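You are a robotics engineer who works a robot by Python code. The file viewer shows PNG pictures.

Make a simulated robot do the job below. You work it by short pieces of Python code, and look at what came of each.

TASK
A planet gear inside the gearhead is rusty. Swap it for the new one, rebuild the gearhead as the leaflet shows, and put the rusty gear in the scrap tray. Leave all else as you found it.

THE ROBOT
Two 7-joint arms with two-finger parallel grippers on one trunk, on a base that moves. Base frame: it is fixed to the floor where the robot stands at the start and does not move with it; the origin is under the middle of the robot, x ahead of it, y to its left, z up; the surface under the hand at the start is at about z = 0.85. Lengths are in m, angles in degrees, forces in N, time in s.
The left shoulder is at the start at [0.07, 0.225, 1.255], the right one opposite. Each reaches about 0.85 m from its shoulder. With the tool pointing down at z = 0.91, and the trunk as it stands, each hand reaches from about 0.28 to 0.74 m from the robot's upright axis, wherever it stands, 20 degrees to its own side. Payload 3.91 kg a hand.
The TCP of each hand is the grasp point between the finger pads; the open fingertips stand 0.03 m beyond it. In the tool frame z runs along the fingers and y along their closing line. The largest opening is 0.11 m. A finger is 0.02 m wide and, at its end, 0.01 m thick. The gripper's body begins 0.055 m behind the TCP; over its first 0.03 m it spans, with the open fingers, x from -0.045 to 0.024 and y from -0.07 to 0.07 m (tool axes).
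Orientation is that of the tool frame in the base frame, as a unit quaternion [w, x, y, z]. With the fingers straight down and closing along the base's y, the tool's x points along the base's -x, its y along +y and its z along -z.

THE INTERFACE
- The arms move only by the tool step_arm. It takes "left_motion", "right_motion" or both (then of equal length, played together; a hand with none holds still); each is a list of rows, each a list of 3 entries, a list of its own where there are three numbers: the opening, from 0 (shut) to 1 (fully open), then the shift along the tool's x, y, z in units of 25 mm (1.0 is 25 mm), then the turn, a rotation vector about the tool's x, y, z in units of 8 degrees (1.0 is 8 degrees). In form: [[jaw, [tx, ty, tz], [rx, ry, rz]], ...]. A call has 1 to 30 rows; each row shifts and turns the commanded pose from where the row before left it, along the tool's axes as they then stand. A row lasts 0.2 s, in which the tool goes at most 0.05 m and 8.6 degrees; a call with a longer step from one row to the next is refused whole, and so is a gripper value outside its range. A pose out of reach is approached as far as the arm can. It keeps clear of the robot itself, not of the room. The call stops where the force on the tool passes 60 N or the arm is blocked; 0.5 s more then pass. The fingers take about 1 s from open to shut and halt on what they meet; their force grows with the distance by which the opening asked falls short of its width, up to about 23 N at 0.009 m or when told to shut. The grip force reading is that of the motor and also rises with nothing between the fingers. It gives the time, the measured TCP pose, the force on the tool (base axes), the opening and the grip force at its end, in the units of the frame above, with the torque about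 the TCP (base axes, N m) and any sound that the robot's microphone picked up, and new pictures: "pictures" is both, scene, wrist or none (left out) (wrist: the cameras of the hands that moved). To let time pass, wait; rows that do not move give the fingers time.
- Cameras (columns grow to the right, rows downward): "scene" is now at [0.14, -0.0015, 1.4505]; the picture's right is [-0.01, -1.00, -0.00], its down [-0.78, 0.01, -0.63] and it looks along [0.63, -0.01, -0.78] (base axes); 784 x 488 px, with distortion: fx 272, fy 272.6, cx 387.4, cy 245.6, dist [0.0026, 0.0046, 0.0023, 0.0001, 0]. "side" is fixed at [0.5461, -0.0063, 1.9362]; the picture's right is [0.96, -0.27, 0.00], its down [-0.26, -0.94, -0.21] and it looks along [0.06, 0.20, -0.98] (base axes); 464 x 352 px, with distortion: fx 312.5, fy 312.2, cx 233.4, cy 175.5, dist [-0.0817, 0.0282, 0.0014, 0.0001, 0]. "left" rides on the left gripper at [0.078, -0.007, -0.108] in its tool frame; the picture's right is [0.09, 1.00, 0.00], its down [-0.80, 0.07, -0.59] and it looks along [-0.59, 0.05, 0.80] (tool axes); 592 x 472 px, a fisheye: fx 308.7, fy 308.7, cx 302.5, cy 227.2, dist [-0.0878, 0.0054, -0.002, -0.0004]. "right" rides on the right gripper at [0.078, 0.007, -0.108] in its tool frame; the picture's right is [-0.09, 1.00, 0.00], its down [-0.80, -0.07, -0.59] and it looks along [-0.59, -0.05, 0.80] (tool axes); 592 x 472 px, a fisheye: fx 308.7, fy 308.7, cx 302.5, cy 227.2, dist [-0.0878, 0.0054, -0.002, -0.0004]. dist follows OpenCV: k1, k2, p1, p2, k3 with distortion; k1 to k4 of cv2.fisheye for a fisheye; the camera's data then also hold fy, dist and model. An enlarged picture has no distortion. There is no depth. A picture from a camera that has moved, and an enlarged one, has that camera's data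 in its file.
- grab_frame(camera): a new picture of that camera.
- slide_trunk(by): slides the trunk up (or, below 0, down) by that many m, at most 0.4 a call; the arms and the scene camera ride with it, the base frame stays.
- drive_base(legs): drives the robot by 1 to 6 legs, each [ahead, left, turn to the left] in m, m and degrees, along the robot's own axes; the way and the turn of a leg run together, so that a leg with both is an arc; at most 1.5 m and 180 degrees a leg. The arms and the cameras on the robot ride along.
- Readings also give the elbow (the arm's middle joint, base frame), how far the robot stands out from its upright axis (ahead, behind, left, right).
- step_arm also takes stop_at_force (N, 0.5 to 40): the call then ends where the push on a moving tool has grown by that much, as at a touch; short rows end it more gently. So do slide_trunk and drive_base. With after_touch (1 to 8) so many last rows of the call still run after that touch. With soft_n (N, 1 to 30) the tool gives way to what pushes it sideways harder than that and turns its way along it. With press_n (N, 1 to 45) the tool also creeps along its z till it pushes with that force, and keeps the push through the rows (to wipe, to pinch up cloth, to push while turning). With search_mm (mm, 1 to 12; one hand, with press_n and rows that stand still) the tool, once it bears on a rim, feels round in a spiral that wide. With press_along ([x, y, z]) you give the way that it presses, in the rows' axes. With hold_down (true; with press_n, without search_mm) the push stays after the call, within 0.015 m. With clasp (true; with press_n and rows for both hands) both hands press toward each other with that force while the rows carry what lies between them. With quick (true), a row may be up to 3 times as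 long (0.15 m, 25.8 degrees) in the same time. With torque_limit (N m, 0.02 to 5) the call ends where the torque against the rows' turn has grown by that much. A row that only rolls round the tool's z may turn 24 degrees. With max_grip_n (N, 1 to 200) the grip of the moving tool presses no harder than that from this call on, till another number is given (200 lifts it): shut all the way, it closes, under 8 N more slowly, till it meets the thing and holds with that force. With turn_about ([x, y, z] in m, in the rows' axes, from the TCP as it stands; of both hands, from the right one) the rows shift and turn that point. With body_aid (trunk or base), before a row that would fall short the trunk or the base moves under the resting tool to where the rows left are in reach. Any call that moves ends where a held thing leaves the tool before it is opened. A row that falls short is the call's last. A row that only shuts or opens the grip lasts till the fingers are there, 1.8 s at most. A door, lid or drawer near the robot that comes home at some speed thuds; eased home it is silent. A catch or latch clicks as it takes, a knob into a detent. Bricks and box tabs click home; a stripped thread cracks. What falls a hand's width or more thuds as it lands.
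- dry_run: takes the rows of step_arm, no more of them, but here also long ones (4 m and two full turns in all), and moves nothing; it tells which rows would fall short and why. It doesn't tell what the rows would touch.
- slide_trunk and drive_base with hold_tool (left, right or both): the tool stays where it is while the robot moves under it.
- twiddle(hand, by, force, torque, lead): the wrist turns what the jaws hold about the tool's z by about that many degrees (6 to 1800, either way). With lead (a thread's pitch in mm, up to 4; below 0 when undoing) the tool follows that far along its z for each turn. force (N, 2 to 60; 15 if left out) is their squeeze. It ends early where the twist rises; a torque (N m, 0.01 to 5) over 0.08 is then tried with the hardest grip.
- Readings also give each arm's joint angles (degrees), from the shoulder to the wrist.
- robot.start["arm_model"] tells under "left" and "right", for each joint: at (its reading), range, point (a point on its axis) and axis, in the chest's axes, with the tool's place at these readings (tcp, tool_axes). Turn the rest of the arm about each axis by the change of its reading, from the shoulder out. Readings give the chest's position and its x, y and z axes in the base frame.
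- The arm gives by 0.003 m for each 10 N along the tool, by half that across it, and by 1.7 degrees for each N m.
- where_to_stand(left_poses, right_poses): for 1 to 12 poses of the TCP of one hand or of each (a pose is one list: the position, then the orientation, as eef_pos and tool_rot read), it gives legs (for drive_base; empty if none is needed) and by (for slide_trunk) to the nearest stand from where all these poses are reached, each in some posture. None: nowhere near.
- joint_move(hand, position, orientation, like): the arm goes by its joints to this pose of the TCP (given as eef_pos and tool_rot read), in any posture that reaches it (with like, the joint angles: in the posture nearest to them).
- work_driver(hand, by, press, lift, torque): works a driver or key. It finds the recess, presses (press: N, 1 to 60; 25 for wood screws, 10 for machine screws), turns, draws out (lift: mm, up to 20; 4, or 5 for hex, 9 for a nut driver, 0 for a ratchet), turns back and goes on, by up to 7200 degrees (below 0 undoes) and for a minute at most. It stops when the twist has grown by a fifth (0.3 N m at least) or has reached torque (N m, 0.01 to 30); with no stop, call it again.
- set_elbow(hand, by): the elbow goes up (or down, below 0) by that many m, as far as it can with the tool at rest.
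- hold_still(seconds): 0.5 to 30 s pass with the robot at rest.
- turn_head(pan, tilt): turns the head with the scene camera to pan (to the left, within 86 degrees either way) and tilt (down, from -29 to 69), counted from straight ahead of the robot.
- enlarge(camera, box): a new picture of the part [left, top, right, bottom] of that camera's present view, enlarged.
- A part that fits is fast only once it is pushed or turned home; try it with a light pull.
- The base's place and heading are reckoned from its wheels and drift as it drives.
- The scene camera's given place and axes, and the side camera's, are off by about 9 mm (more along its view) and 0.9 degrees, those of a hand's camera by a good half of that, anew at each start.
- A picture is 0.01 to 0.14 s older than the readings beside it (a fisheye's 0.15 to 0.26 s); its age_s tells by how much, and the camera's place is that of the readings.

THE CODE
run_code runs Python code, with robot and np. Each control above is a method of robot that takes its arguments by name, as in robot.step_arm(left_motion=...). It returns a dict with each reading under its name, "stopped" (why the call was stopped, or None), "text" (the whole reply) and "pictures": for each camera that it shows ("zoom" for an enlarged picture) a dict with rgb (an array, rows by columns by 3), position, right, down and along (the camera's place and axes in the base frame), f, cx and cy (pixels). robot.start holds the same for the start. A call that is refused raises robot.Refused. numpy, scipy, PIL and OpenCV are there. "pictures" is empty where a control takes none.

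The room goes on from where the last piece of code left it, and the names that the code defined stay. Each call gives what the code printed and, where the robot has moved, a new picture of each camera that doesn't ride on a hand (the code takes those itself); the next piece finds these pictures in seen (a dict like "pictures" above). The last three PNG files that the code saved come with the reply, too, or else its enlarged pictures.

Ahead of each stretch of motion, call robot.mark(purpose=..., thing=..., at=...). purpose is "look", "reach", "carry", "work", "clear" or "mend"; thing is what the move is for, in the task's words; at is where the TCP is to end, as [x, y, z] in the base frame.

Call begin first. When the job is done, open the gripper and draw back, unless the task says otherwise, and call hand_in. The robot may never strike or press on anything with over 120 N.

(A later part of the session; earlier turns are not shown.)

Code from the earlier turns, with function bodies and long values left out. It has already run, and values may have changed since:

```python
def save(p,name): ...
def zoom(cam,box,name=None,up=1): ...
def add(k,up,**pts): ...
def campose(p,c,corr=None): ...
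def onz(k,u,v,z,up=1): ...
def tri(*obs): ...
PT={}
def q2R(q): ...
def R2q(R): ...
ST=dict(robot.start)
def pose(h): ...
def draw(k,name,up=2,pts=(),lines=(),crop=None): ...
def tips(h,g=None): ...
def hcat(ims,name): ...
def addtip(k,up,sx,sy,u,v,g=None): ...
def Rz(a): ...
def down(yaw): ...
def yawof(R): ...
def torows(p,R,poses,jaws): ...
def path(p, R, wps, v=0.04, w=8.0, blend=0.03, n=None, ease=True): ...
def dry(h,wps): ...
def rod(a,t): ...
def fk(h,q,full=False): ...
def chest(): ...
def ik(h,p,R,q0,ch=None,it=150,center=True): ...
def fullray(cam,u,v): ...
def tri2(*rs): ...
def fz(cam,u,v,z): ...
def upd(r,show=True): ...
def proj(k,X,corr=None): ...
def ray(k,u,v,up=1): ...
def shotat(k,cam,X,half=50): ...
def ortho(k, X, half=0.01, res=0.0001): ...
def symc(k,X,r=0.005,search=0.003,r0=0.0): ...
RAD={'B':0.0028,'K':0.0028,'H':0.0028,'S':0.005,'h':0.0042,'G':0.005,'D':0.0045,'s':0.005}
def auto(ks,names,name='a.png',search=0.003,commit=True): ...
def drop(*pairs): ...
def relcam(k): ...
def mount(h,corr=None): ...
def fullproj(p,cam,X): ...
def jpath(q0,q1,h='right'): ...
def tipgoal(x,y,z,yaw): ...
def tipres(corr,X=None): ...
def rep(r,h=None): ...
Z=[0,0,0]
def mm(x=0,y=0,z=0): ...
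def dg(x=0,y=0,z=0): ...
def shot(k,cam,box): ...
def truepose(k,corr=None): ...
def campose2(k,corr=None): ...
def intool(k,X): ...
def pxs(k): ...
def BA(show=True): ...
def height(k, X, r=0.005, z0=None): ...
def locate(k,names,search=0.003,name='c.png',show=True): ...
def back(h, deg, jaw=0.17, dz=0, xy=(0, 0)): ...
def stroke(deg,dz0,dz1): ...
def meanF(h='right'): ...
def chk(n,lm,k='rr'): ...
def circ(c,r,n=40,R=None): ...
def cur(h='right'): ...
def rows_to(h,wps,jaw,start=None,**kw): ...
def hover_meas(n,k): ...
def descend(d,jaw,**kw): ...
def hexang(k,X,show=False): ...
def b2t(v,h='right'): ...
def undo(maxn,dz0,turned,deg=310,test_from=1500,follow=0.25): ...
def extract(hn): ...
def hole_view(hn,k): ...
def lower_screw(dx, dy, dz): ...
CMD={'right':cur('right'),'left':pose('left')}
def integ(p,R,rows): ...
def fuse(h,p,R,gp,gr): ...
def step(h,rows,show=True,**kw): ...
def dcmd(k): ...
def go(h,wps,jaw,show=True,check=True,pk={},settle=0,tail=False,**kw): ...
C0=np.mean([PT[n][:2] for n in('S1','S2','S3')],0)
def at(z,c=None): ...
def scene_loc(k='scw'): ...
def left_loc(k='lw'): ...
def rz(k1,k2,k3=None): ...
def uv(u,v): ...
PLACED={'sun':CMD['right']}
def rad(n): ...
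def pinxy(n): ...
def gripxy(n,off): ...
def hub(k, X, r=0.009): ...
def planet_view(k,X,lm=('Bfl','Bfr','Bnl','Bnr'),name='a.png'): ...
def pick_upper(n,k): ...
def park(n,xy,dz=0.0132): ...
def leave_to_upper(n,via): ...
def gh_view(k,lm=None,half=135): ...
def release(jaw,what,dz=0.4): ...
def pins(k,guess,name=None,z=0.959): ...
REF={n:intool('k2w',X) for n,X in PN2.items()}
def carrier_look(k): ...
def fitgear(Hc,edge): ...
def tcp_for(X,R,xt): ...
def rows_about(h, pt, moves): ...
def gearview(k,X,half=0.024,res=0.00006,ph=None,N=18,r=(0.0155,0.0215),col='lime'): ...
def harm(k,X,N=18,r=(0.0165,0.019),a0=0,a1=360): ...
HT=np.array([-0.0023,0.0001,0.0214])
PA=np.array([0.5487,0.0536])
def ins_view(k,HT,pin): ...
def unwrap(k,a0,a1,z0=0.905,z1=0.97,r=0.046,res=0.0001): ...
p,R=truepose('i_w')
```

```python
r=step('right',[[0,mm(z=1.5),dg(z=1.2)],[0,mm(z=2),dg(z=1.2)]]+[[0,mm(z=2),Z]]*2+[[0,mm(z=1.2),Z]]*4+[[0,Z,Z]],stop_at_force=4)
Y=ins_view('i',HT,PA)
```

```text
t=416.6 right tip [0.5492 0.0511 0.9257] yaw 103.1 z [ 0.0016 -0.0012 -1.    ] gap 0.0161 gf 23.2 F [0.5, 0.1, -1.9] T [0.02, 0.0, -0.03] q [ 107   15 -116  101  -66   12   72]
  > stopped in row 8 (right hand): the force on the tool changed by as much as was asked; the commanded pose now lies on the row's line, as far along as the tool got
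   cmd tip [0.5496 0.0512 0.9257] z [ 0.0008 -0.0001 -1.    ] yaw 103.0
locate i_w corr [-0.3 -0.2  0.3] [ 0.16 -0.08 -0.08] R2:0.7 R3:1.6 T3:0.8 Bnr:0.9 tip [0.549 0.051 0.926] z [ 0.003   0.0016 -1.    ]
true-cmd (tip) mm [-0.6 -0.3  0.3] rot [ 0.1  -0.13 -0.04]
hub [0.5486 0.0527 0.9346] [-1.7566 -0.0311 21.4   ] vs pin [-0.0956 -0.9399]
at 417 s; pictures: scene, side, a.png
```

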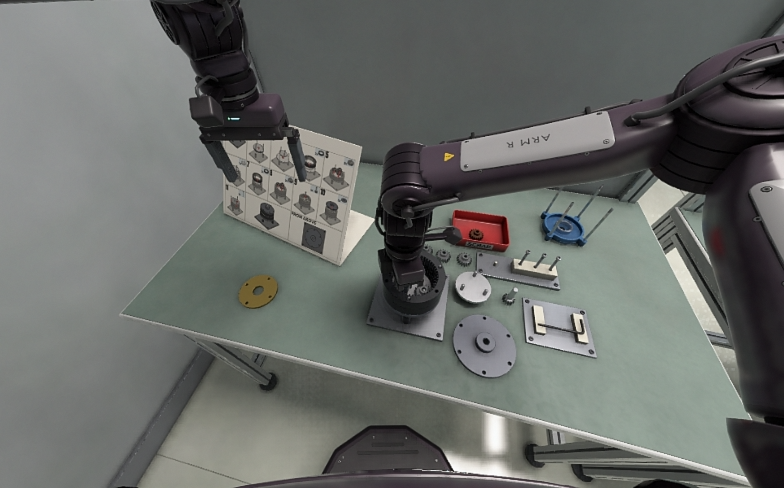

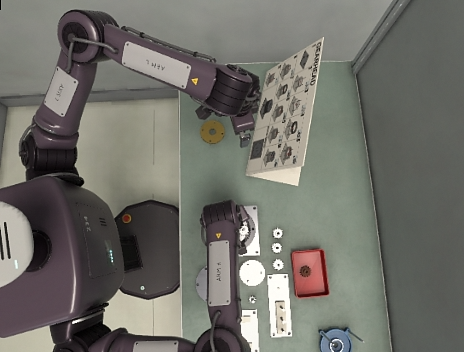

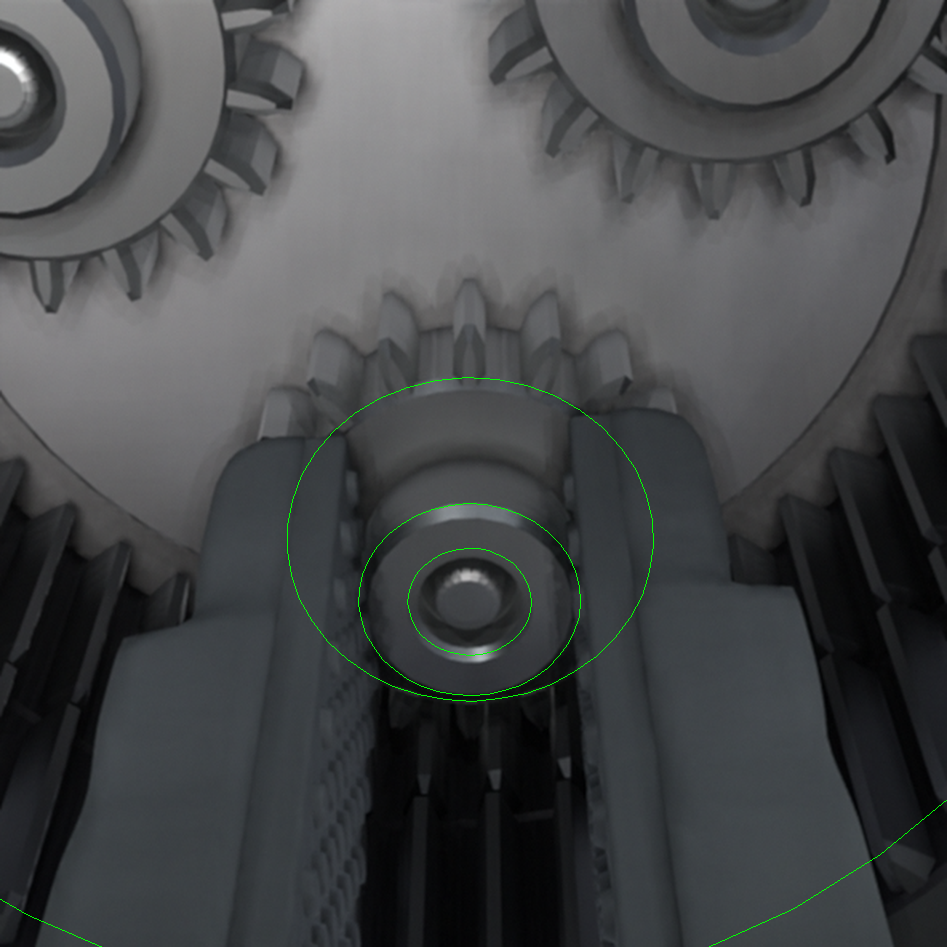

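```python
p,R=PLACED['car']; gs={n:p+R@REF[n] for n in 'ABC'}; print(gs)
cen=sum(gs.values())/3
scene_loc(); shotat('c_sc','scene',cen,35); shotat('c_sd','side',cen,22)
a=pins('c_sc',gs,name='a.png'); b=pins('c_sd',gs,name='b.png')
for n in 'ABC': print(n,(a[n]-gs[n])*1000,(b[n]-gs[n])*1000)
```

```text
{'A': array([ 0.5694, -0.0944,  0.8936]), 'B': array([ 0.6057, -0.1314,  0.8935]), 'C': array([ 0.5551, -0.1451,  0.8934])}
locate scw corr [-0.2 -0.  -0.1] [-0.01  0.04  0.04] Bnl:0.3 Bnr:0.2 Hnl:0.2 Hfl:0.3 Hnr:0.1 Kfl:0.1
A [ 0.2 -0.2  0. ] [ 0.35 -0.2   0.  ]
B [ 0.5 -0.3  0. ] [ 0.5  -0.15  0.  ]
C [0.75 0.35 0.  ] [0.85 0.5  0.  ]
at 417 s; pictures: a.png, b.png
```

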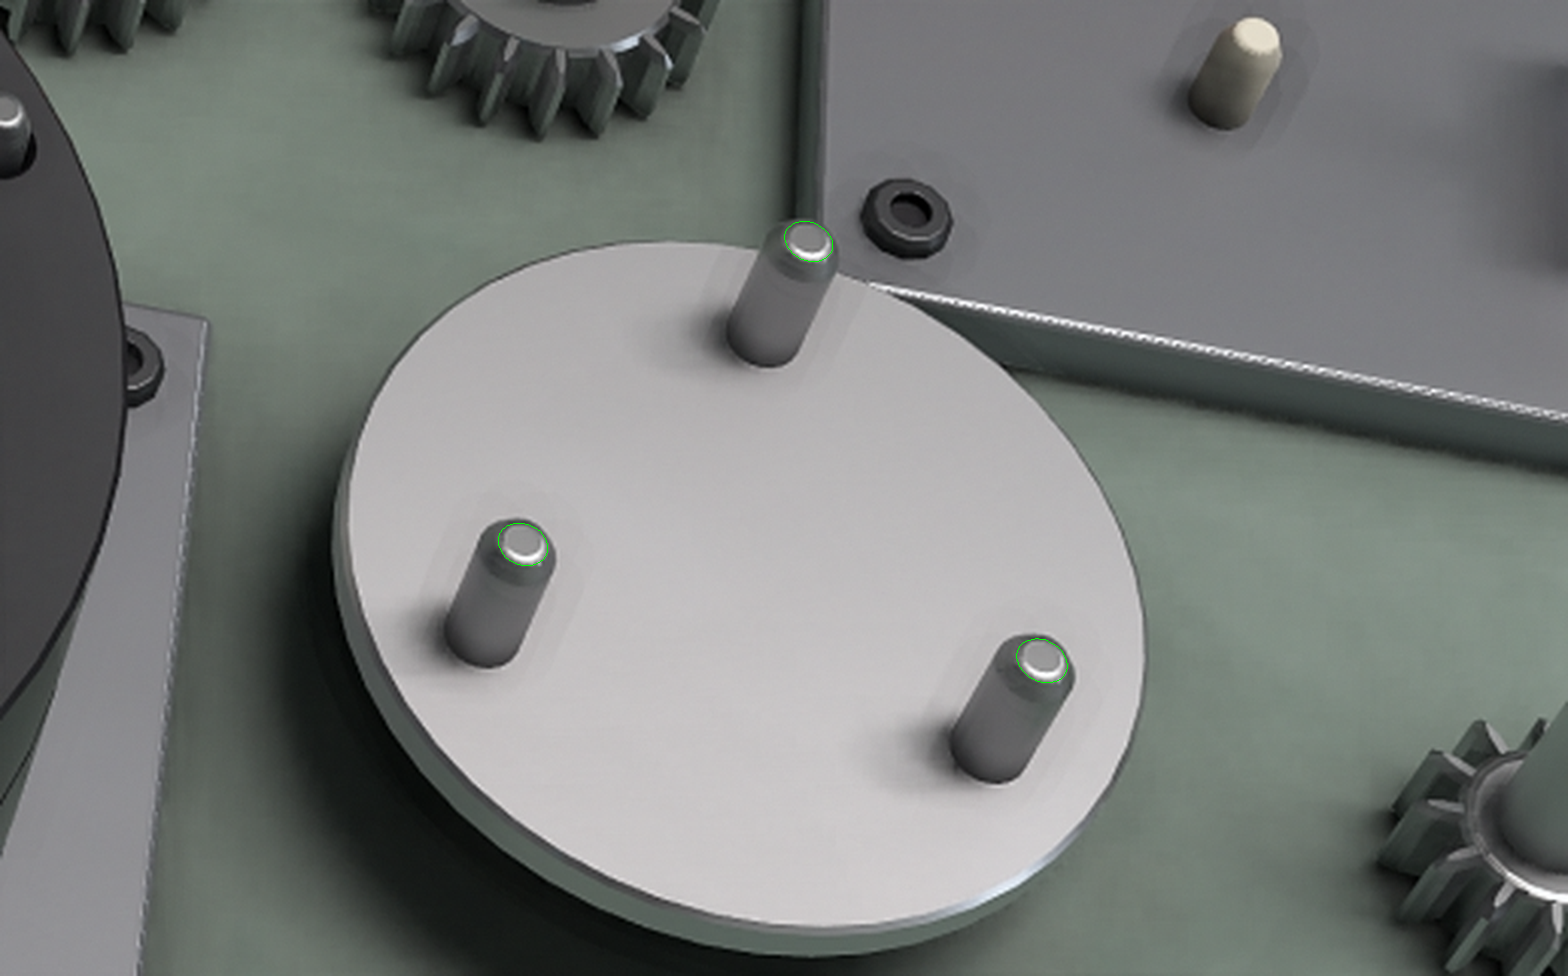

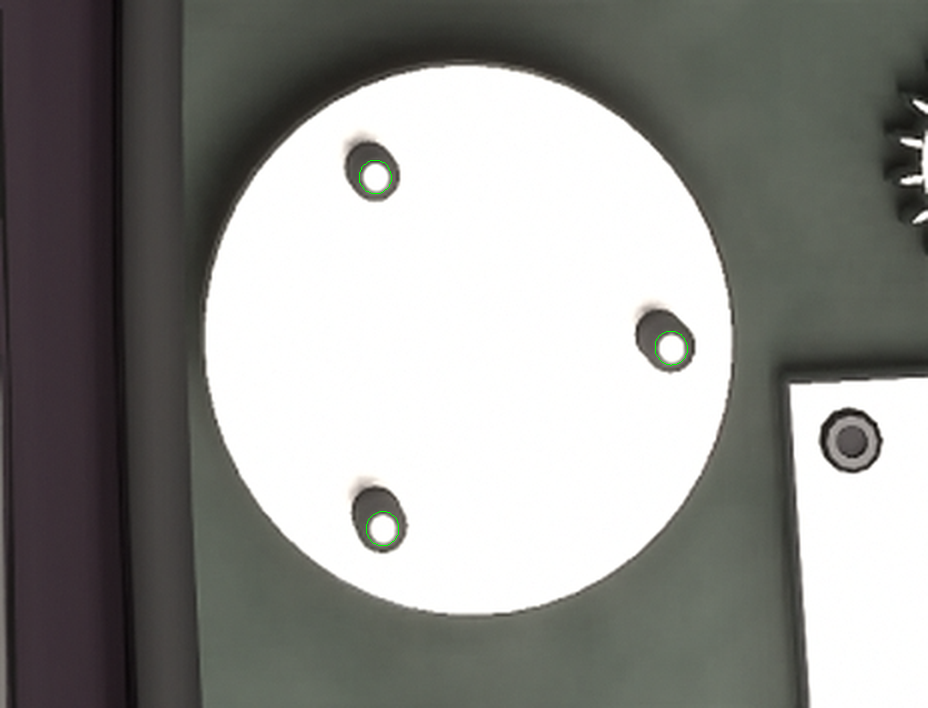

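```python
CP={n:(a[n]+b[n])/2 for n in 'ABC'}
p,R=CMD['right']; robot.mark(purpose='clear',thing='new gear',at=[p[0],p[1],1.02])
r=step('right',[[0.187,Z,Z],[0.187,mm(1.2,0,-2),dg(z=-1.5)],[0.187,mm(0.6,0,-4),dg(z=-1.5)],[0.187,mm(0.3,0,-6),Z]],show=False); print(r['stopped'],ST['right_ft_force'],ST['right_finger_gap'])
p,R=CMD['right']; Rc=down(226.4)
robot.mark(purpose='reach',thing='upper carrier',at=[CP['C'][0],CP['C'][1],0.9056])
c=np.r_[C0+0.022*rad('A')]
go('right',[(np.r_[c,1.015],down(106.4)),(np.array([0.555,-0.02,1.035]),down(135)),(np.array([0.556,-0.125,1.02]),down(200)),(np.r_[CP['C'][:2],0.965],Rc),tipgoal(*CP['C'][:2],0.899,226.4)],([0,0.5,1],[0.187,0.187,0.16]),tail=True,settle=2)
shotat('c_z','right',cen,110); pp=pins('c_z',CP,name='a.png')
for n in 'ABC': print(n,(pp[n]-CP[n])*1000,intool('c_z',pp[n])*1000)
shotat('l_sd','side',at(0.925),30); gearview('l_sd',at(0.9255),0.055,0.0001).save('b.png')
```

```text
None [-1.2, 0.3, -0.1] 0.0202
t=423.7 right tip [ 0.5556 -0.1437  0.8992] yaw -133.6 z [ 0.0029  0.0034 -1.    ] gap 0.0181 gf 0.1 F [0.6, -0.4, -0.3] T [0.0, 0.01, -0.01] q [ 109   46 -126  109  -65    5  -76]
  > left_mean force: [0.06, -0.13, 0.29]
  > right_mean force: [-0.07, 0.17, 0.11]
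   cmd tip [ 0.5559 -0.1446  0.899 ] z [ 0.0003  0.0004 -1.    ] yaw -133.6
A [-0.85  0.7   0.  ] [ 45.1528 -24.7031  35.8074]
B [-0.8   0.25  0.  ] [43.2592 27.6363 35.9274]
C [-1.15  0.05  0.  ] [-1.2479  0.0541 35.7948]
at 424 s; pictures: scene, side, a.png, b.png
```

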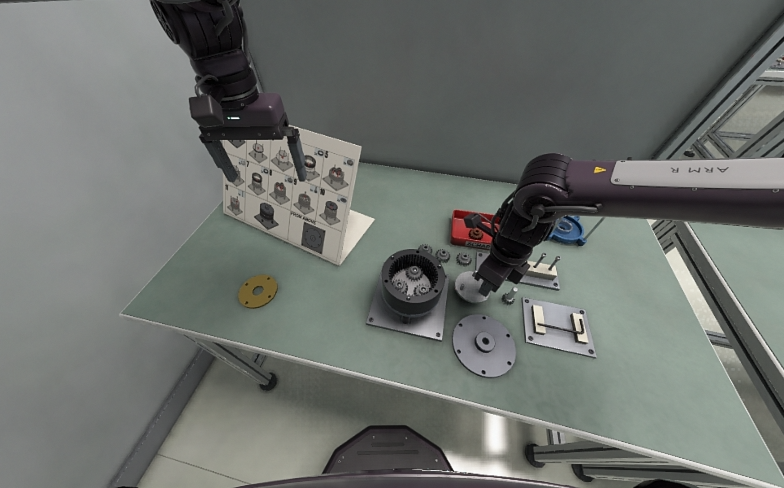

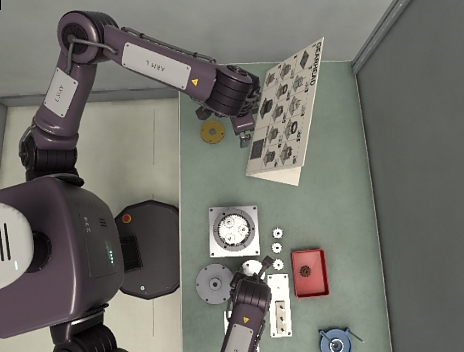

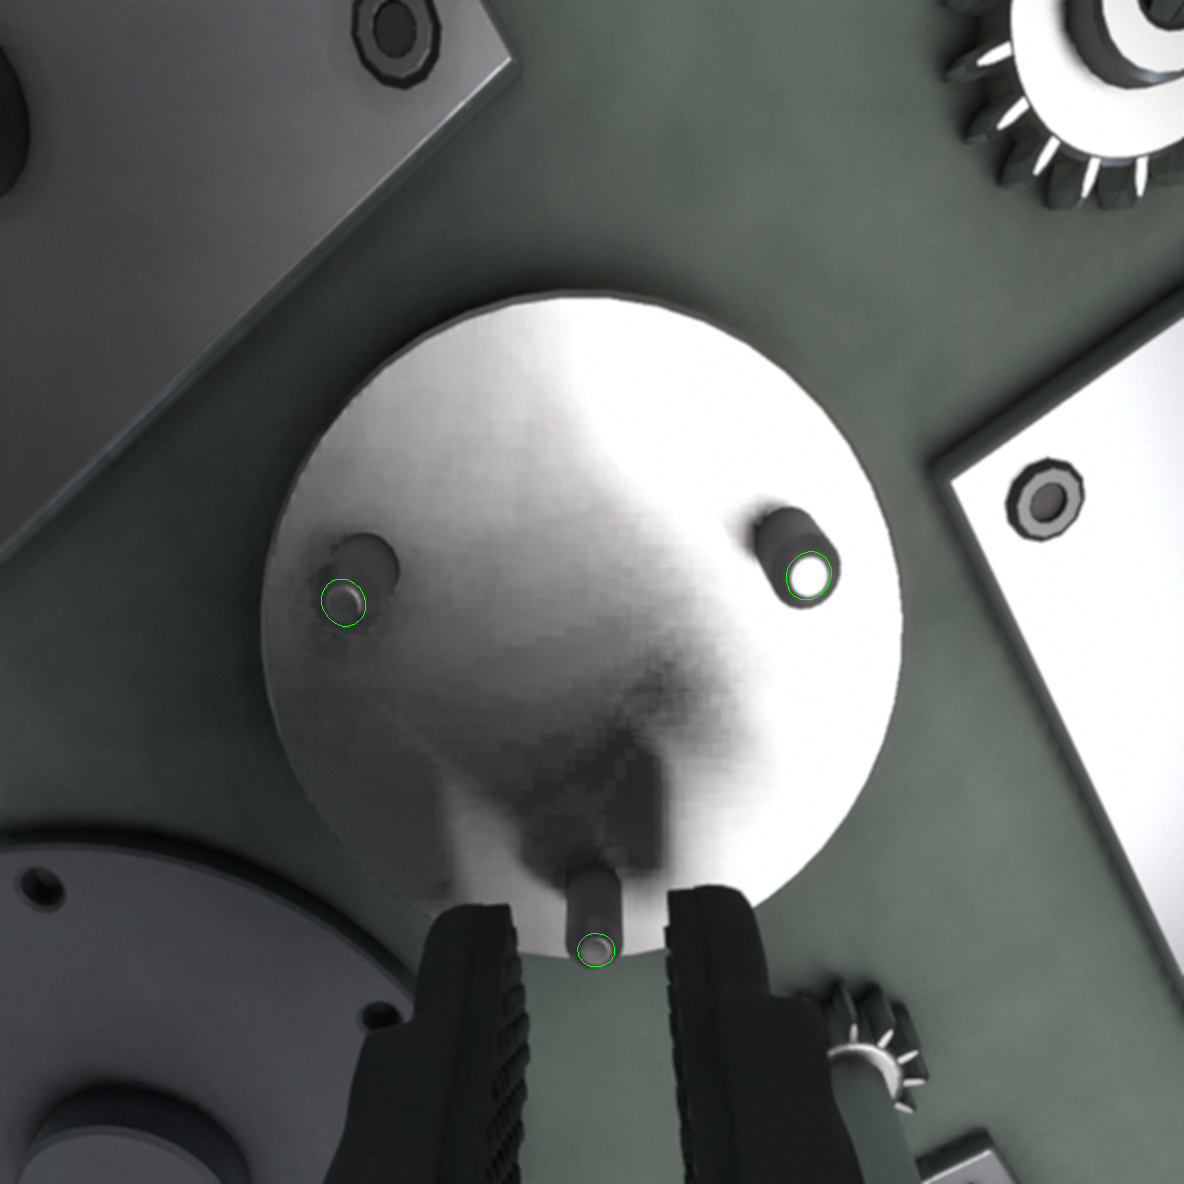

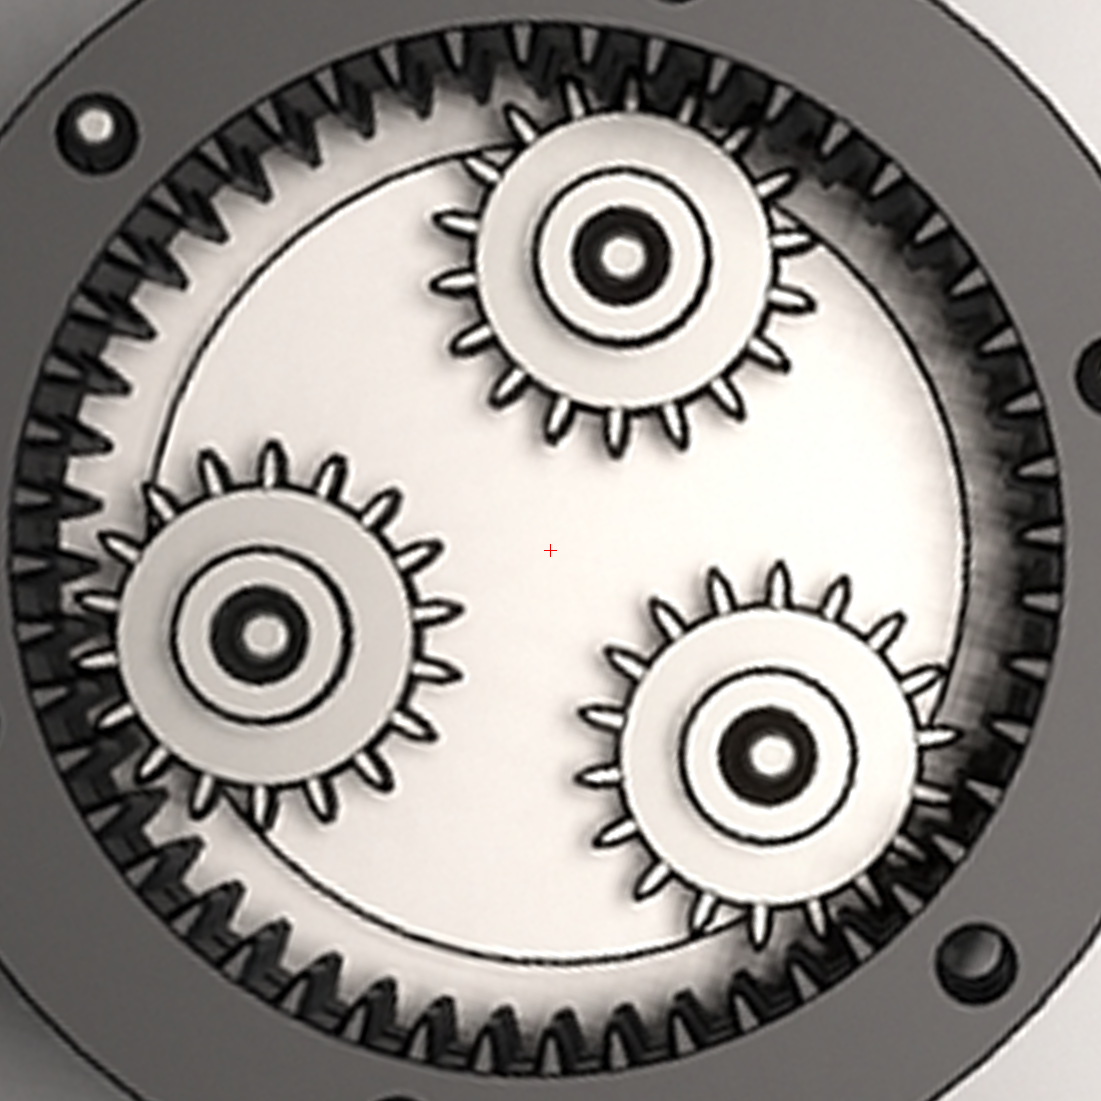

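```python
def ring_side(k='rs',upd_=False):
    shotat(k,'side',at(0.962),30); out={}
    for n in ['R1','R2','R3','T1','T2','T3']:
        X=symc(k,PT[n],RAD[n[0]],0.002); out[n]=X; print(n,((X-PT[n])[:2]*1000).round(2),end='; ')
    print(); return out
PT0={k:v.copy() for k,v in PT.items()}
o1=ring_side()
for k in ['n_s','n_t']:
    try: print(k,[(n,((symc(k,PT[n],RAD[n[0]],0.002)-PT[n])[:2]*1000).round(2)) for n in ['R1','R2','R3','T1','T2','T3']])
    except Exception as e: print(k,e)
r=step('right',[[0.15,mm(-0.5,0,4),Z],[0.14,mm(-0.4,0,7),Z],[0.135,mm(0,0,6),Z],[0.135,mm(z=3),Z]],show=False)
r=step('right',[[0.135,mm(z=1.2),Z]]*5,stop_at_force=2)
shotat('c_z','right',cen,110); pp=pins('c_z',CP,name='a.png')
for n in 'ABC': print(n,(pp[n]-CP[n])*1000,intool('c_z',pp[n])*1000)
```

```text
R1 [-0.75  0.  ]; R2 [-0.4   0.35]; R3 [-0.3  -0.05]; T1 [-0.1  -0.15]; T2 [0.   0.15]; T3 [ 0.25 -0.1 ]; 
n_s [('R1', array([0.25, 0.1 ])), ('R2', array([ 0.1, -0.1])), ('R3', array([-0.05,  0.1 ])), ('T1', array([ 0.05, -0.15])), ('T2', array([ 0.3 , -0.05])), ('T3', array([ 0.1 , -0.35]))]
n_t [('R1', array([0.4, 0.2])), ('R2', array([0.4, 0.1])), ('R3', array([0.3 , 0.35])), ('T1', array([0.2, 0.1])), ('T2', array([0.3, 0. ])), ('T3', array([0.3 , 0.05]))]
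t=426.1 right tip [ 0.5554 -0.1441  0.8779] yaw -133.6 z [ 0.0003  0.0045 -1.    ] gap 0.0153 gf 0.1 F [-0.7, -0.4, -0.4] T [0.01, 0.0, 0.0] q [ 106   45 -126  108  -63    3  -77]
  > stopped in row 4 (right hand): the force on the tool changed by as much as was asked; the commanded pose now lies on the row's line, as far along as the tool got
   cmd tip [ 0.5554 -0.1451  0.8779] z [ 0.0007  0.0008 -1.    ] yaw -133.6
A [-1.6  -0.35  0.  ] [ 44.344  -24.6935  14.5218]
B [-1.35 -1.15  0.  ] [42.3352 28.0322 14.5049]
C [ 1.45 -1.2   0.  ] [ 0.1083  2.6283 14.4929]
at 426 s; pictures: scene, side, a.png
```

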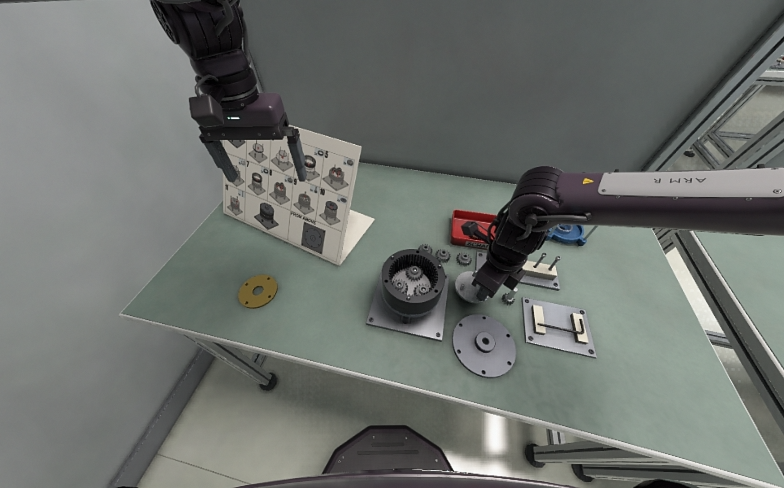

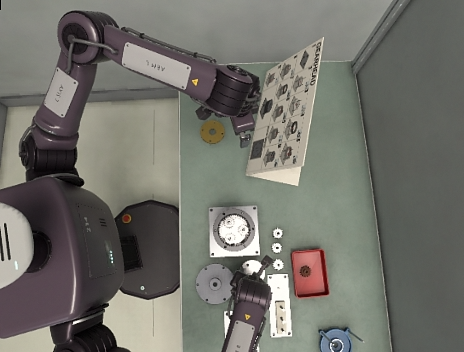

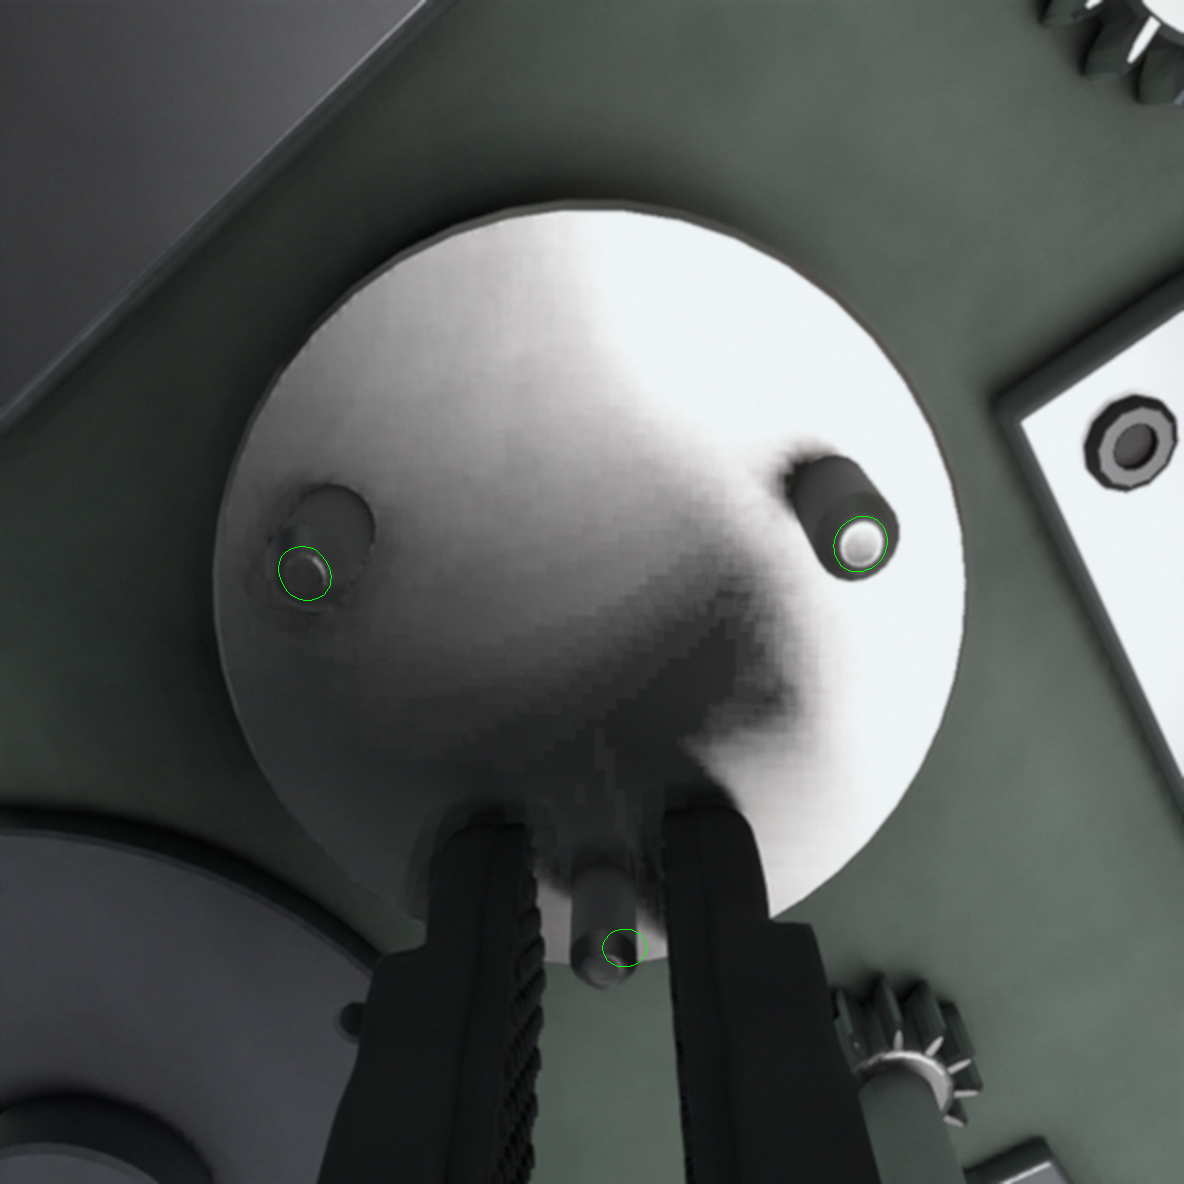

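```python
PT['cA']=CP['A']; PT['cB']=CP['B']; RAD['c']=0.0028
shotat('c_w','right',cen,150)
locate('c_w',['cA','cB','Hnl','Bfr','Bnr','Hfl'],name='b.png'); dcmd('c_w')
for n in 'ABC': print(n,intool('c_w',CP[n])*1000)
shotat('c_sc','scene',CP['C'],25); draw('c_sc','a.png',1.5,lines=[circ(CP[n],0.0025) for n in 'ABC'])
```

```text
locate c_w corr [ 1.   0.5 -1.4] [0.03 0.09 0.07] cA:0.7 cB:1.4 Hnl:0.8 Bfr:1.3 tip [ 0.5564 -0.1435  0.8765] z [-0.0014  0.005  -1.    ]
true-cmd (tip) mm [ 0.9  1.6 -1.4] rot [0.24 0.12 0.08]
A [ 44.6576 -24.0773  13.1266]
B [42.9944 27.9137 13.0338]
C [-1.0943  0.3952 13.0975]
at 426 s; pictures: b.png, a.png
```

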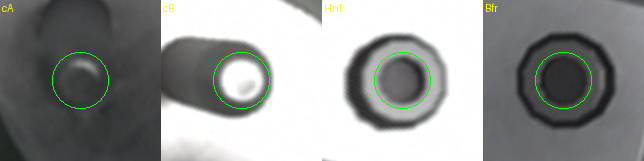

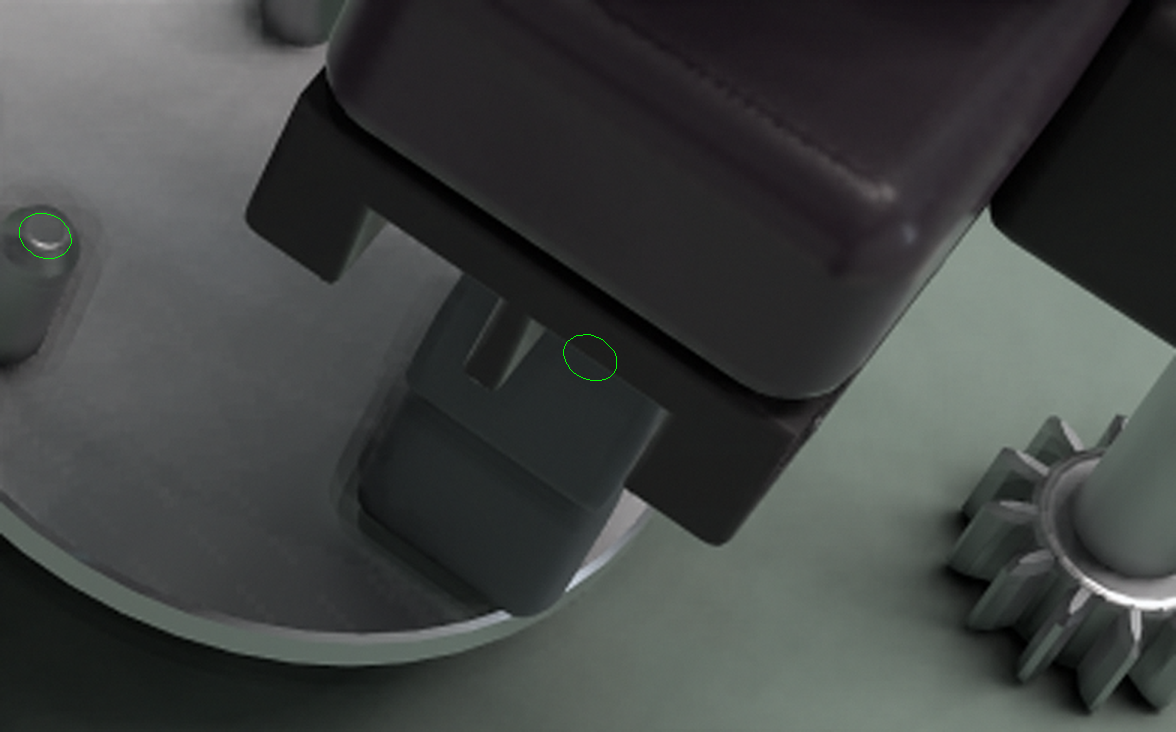

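```python
p,R=truepose('c_w'); fuse('right',p,R,0.5,0.3)
r=step('right',[[0.12,mm(-0.7,0.3,1.0),Z],[0,Z,Z],[0,Z,Z]])
shotat('c_w','right',cen,150)
locate('c_w',['cA','cB','Hnl','Bfr'],name=None); dcmd('c_w')
for n in 'ABC': print(n,intool('c_w',CP[n])*1000)
draw('c_w','a.png',1.5,lines=[circ(CP[n],0.0025) for n in 'ABC'])
```

```text
t=427.3 right tip [ 0.5553 -0.1445  0.8779] yaw -133.6 z [ 0.0011  0.0026 -1.    ] gap 0.0078 gf 22.4 F [0.6, -1.5, 2.7] T [-0.09, 0.0, 0.04] q [ 106   45 -126  108  -63    3  -77]
  > left_mean force: [-0.01, -0.14, -0.41]
  > right_mean force: [0.1, -0.9, 2.58]
   cmd tip [ 0.5557 -0.145   0.8762] z [ 0.     0.002 -1.   ] yaw -133.6
locate c_w corr [ 0.6  0.8 -1.4] [0.04 0.05 0.02] cA:1.0 cB:4.4 Hnl:1.0 Bfr:0.7 tip [ 0.5559 -0.1437  0.8765] z [ 0.0002  0.0034 -1.    ]
true-cmd (tip) mm [0.3 1.3 0.3] rot [ 0.08 -0.01  0.  ]
A [ 45.0779 -23.9124  13.0981]
B [43.4617 28.0802 13.1216]
C [-0.6519  0.6015 13.1272]
at 427 s; pictures: scene, side, a.png
```

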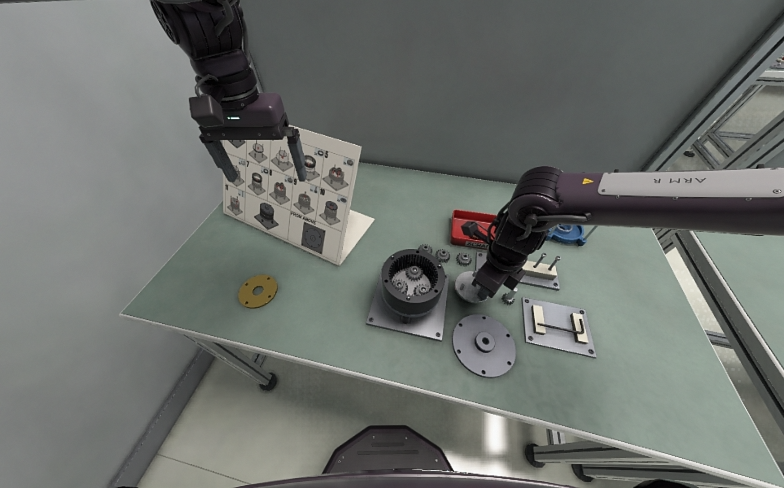

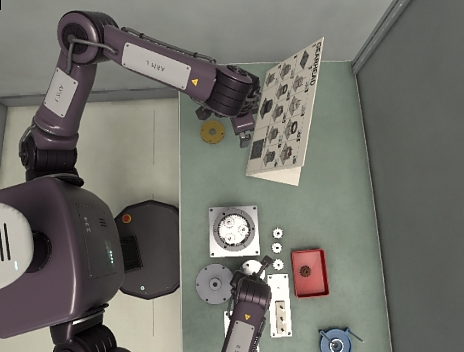

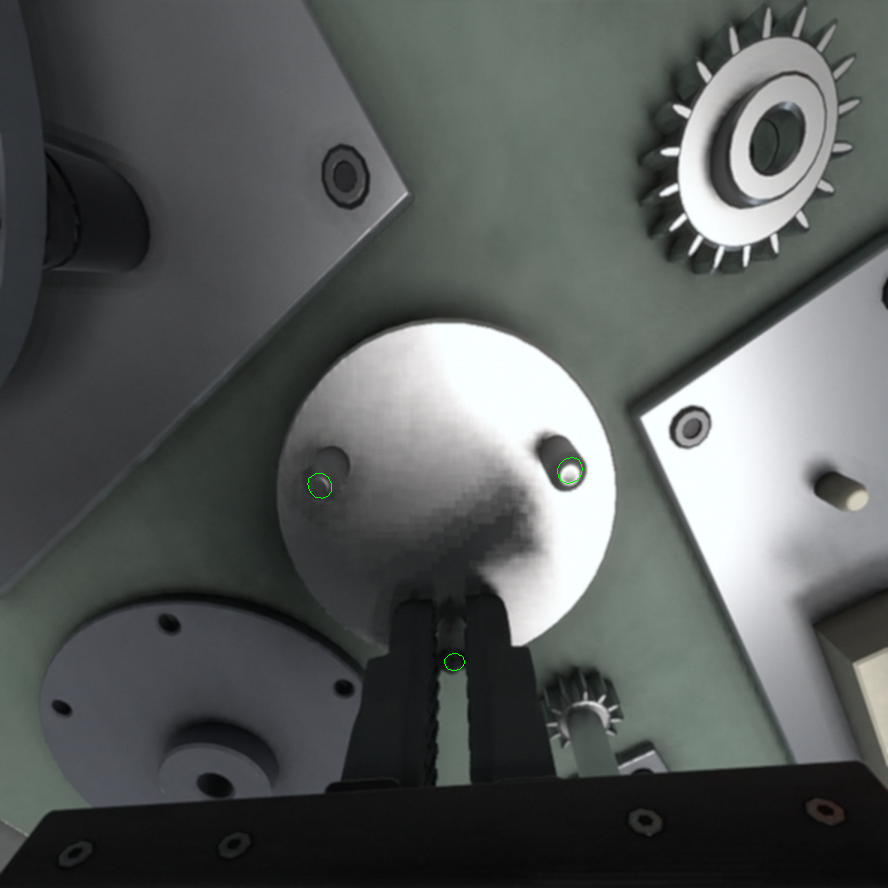

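```python
PT['R1'][:2]+=[-0.00085,-0.0001]; PT['R2'][:2]+=[-0.00055,0.00035]; PT['R3'][:2]+=[-0.00035,-0.0001]
CL=C0+np.array([0,-0.0005])
CT=np.array([0.0294,0.0012,0.03])
q=tcp_for(np.r_[CL,0.975],Rc,CT); print(q)
robot.mark(purpose='carry',thing='upper carrier',at=[q[0],q[1],0.9713])
p,R=CMD['right']
r=step('right',[[0,mm(z=-a),Z] for a in (1.5,3,5,8)],show=False); print(r['stopped'],ST['right_ft_force'],ST['right_wrist_torque'])
p,R=CMD['right']
go('right',[(np.r_[p[:2],1.02],Rc),(np.array([p[0]-0.004,p[1]+0.03,1.045]),Rc),(np.array([q[0],q[1]-0.008,1.045]),Rc),(q,Rc)],0,pk=dict(v=0.12),tail=True,settle=2)
carrier_look('cl')
```

```text
[0.5361 0.0044 1.005 ]
None [0.5, -0.3, -3.3] [-0.07, 0.08, 0.01]
Traceback (most recent call last):
  File "code109", line 9, in <module>
    go('right',[(np.r_[p[:2],1.02],Rc),(np.array([p[0]-0.004,p[1]+0.03,1.045]),Rc),(np.array([q[0],q[1]-0.008,1.045]),Rc),(q,Rc)],0,pk=dict(v=0.12),tail=True,settle=2)
    ~~^^^^^^^^^^^^^^^^^^^^^^^^^^^^^^^^^^^^^^^^^^^^^^^^^^^^^^^^^^^^^^^^^^^^^^^^^^^^^^^^^^^^^^^^^^^^^^^^^^^^^^^^^^^^^^^^^^^^^^^^^^^^^^^^^^^^^^^^^^^^^^^^^^^^^^^^^^^^^^^^^
  File "code55", line 17, in go
    out=step(h,rows[a:b],show=show and b==len(rows),**kw)
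  File "code51", line 14, in step
    r=upd(robot.step_arm(**{h+'_motion':rows},**kw),show=False)
          ~~~~~~~~~~~~~~^^^^^^^^^^^^^^^^^^^^^^^^^^^
Refused: row 1 steps farther than a row can; nothing moved
at 429 s; pictures: scene, side
```

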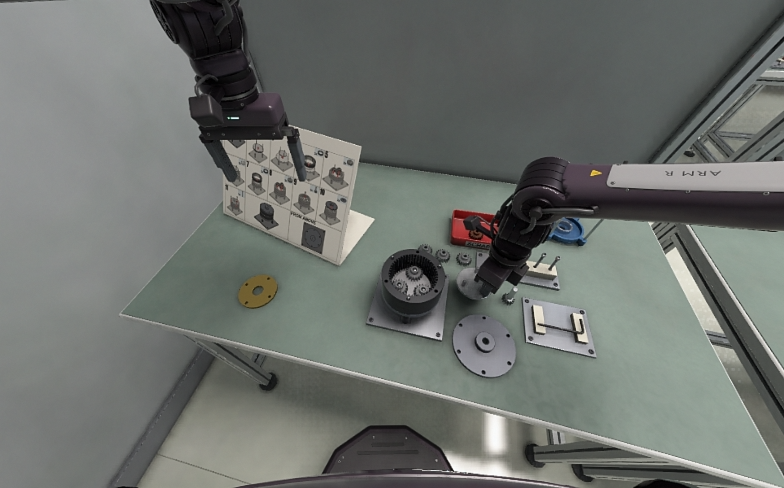

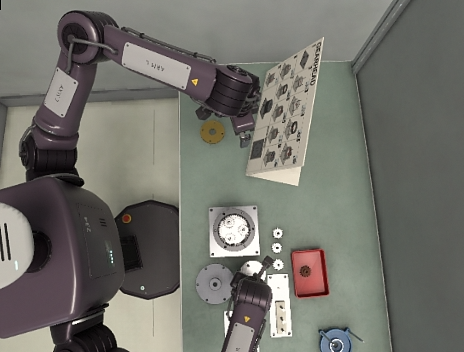

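```python
shotat('c_w','right',cen,150); p,R=truepose('c_w')
REF2={n:REF[n]+[-0.0008,0.0002,0.0008] for n in 'ABC'}
pp=pins('c_w',{n:p+R@REF2[n] for n in 'AB'},name='a.png')
for n in 'AB': print(n,intool('c_w',pp[n])*1000)
```

```text
A [ 45.1734 -24.0835  12.7981]
B [42.6975 27.9586 12.9395]
at 429 s; pictures: a.png
```

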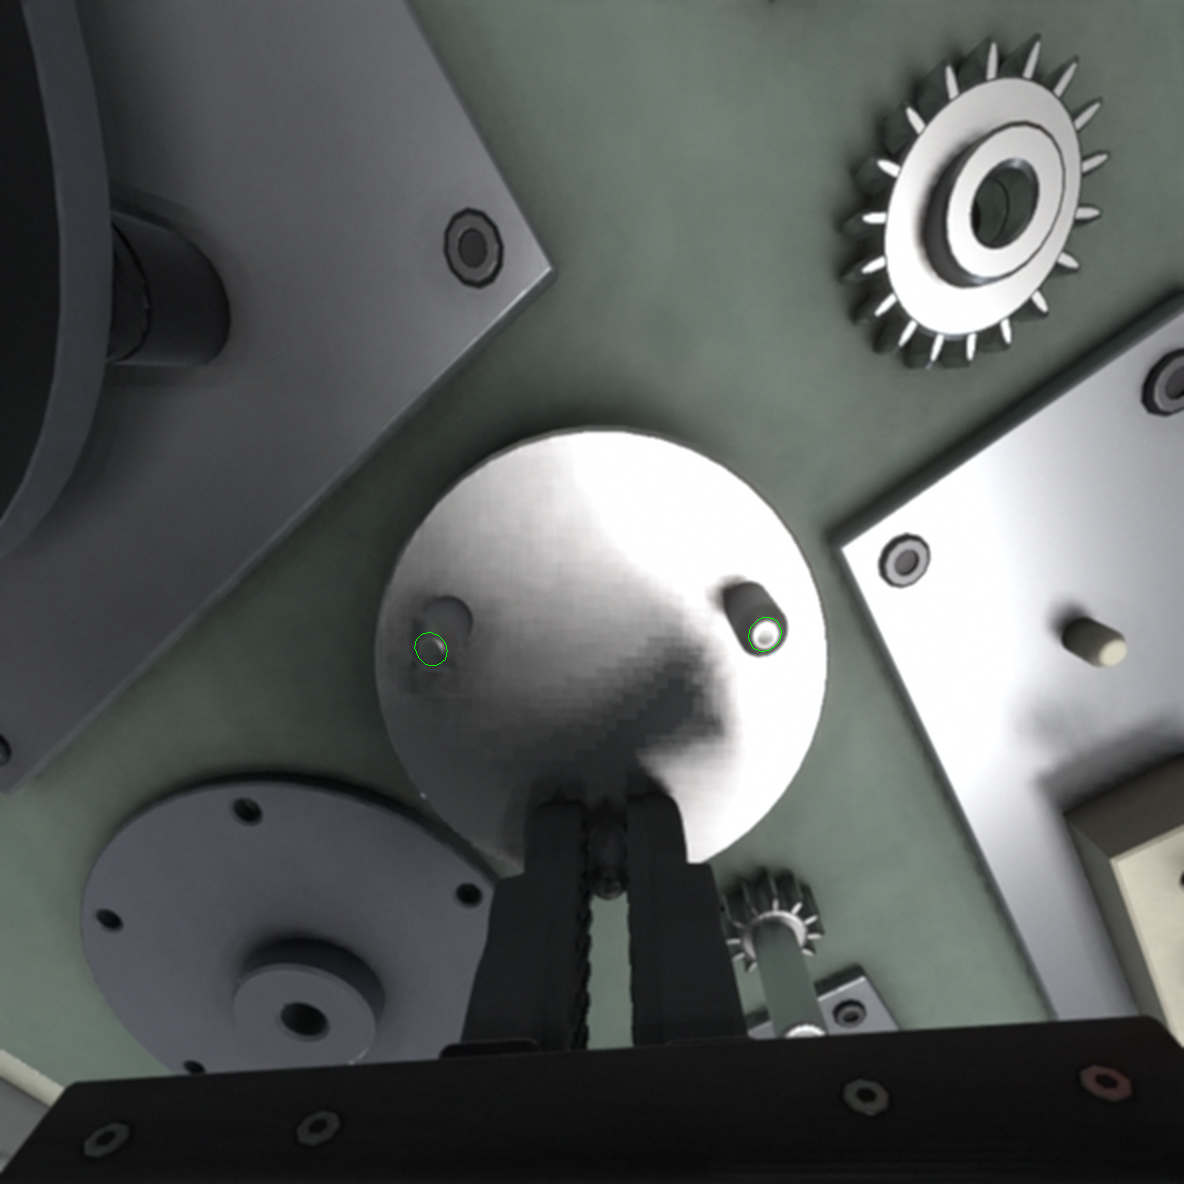

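```python
REF={'A':np.array([0.0452,-0.0241,0.0128]),'B':np.array([0.0427,0.0280,0.0128]),'C':np.array([-0.00105,-0.0002,0.0128])}
CT=np.r_[(sum(REF.values())/3)[:2],0.03]; Rc2=down(228.6)
q=tcp_for(np.r_[CL,0.975],Rc2,CT); print(q)
robot.mark(purpose='carry',thing='upper carrier',at=[q[0],q[1],0.9713])
p,R=CMD['right']
go('right',[(np.r_[p[:2],1.02],Rc),(np.array([p[0]-0.004,p[1]+0.03,1.045]),Rc),(np.array([q[0],q[1]-0.008,1.045]),Rc2),(q,Rc2)],0,pk=dict(v=0.026),tail=True,settle=2)
carrier_look('cl'); p,R=truepose('clw'); print('centre-CL',((p+R@CT)[:2]-CL)*1000,yawof(R))
```

```text
[0.5372 0.004  1.005 ]
t=432.4 right tip [0.5372 0.0046 0.9737] yaw -131.5 z [ 0.0018  0.0008 -1.    ] gap 0.0078 gf 23.2 F [-0.8, 0.1, -3.5] T [-0.07, 0.06, -0.03] q [ 114   25 -114  110  -69   16  -55]
  > left_mean force: [-0.04, 0.21, 0.25]
  > right_mean force: [0.26, -0.15, -3.07]
   cmd tip [0.5372 0.004  0.975 ] z [ 0. -0. -1.] yaw -131.4
locate clw corr [-0.3  0.2  0.4] [0.07 0.11 0.  ] R1:0.6 R2:0.8 R3:1.6 T2:1.3 Bfl:0.6 Bnl:0.8 tip [0.5368 0.0048 0.9741] z [-0.0001  0.002  -1.    ]
true-cmd (tip) mm [-0.4  0.9 -0.9] rot [ 0.11  0.   -0.08]
locate scw corr [-0.2  0.  -0.1] [-0.01  0.04  0.04] Bnl:0.4 Bnr:0.2 Hnl:0.1 Hfl:0.3 Hnr:0.2 Kfl:0.1
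locate lw corr [-0.2 -0.4  0. ] [-0.05  0.03 -0.01] Bnl:0.1 Bnr:0.2 Bfl:0.3 Hnl:0.3 Hfl:0.3 Kfl:10.3 tip [0.6411 0.287  1.1417] z [-0.0046 -0.0008 -1.    ]
A [-0.0087  0.1412 -0.0002]
B [ 0.0662  0.0749 -0.    ]
centre-CL [-0.3878  0.8243] -131.47829588229584
at 432 s; pictures: scene, side, a.png, b.png, c.png
```

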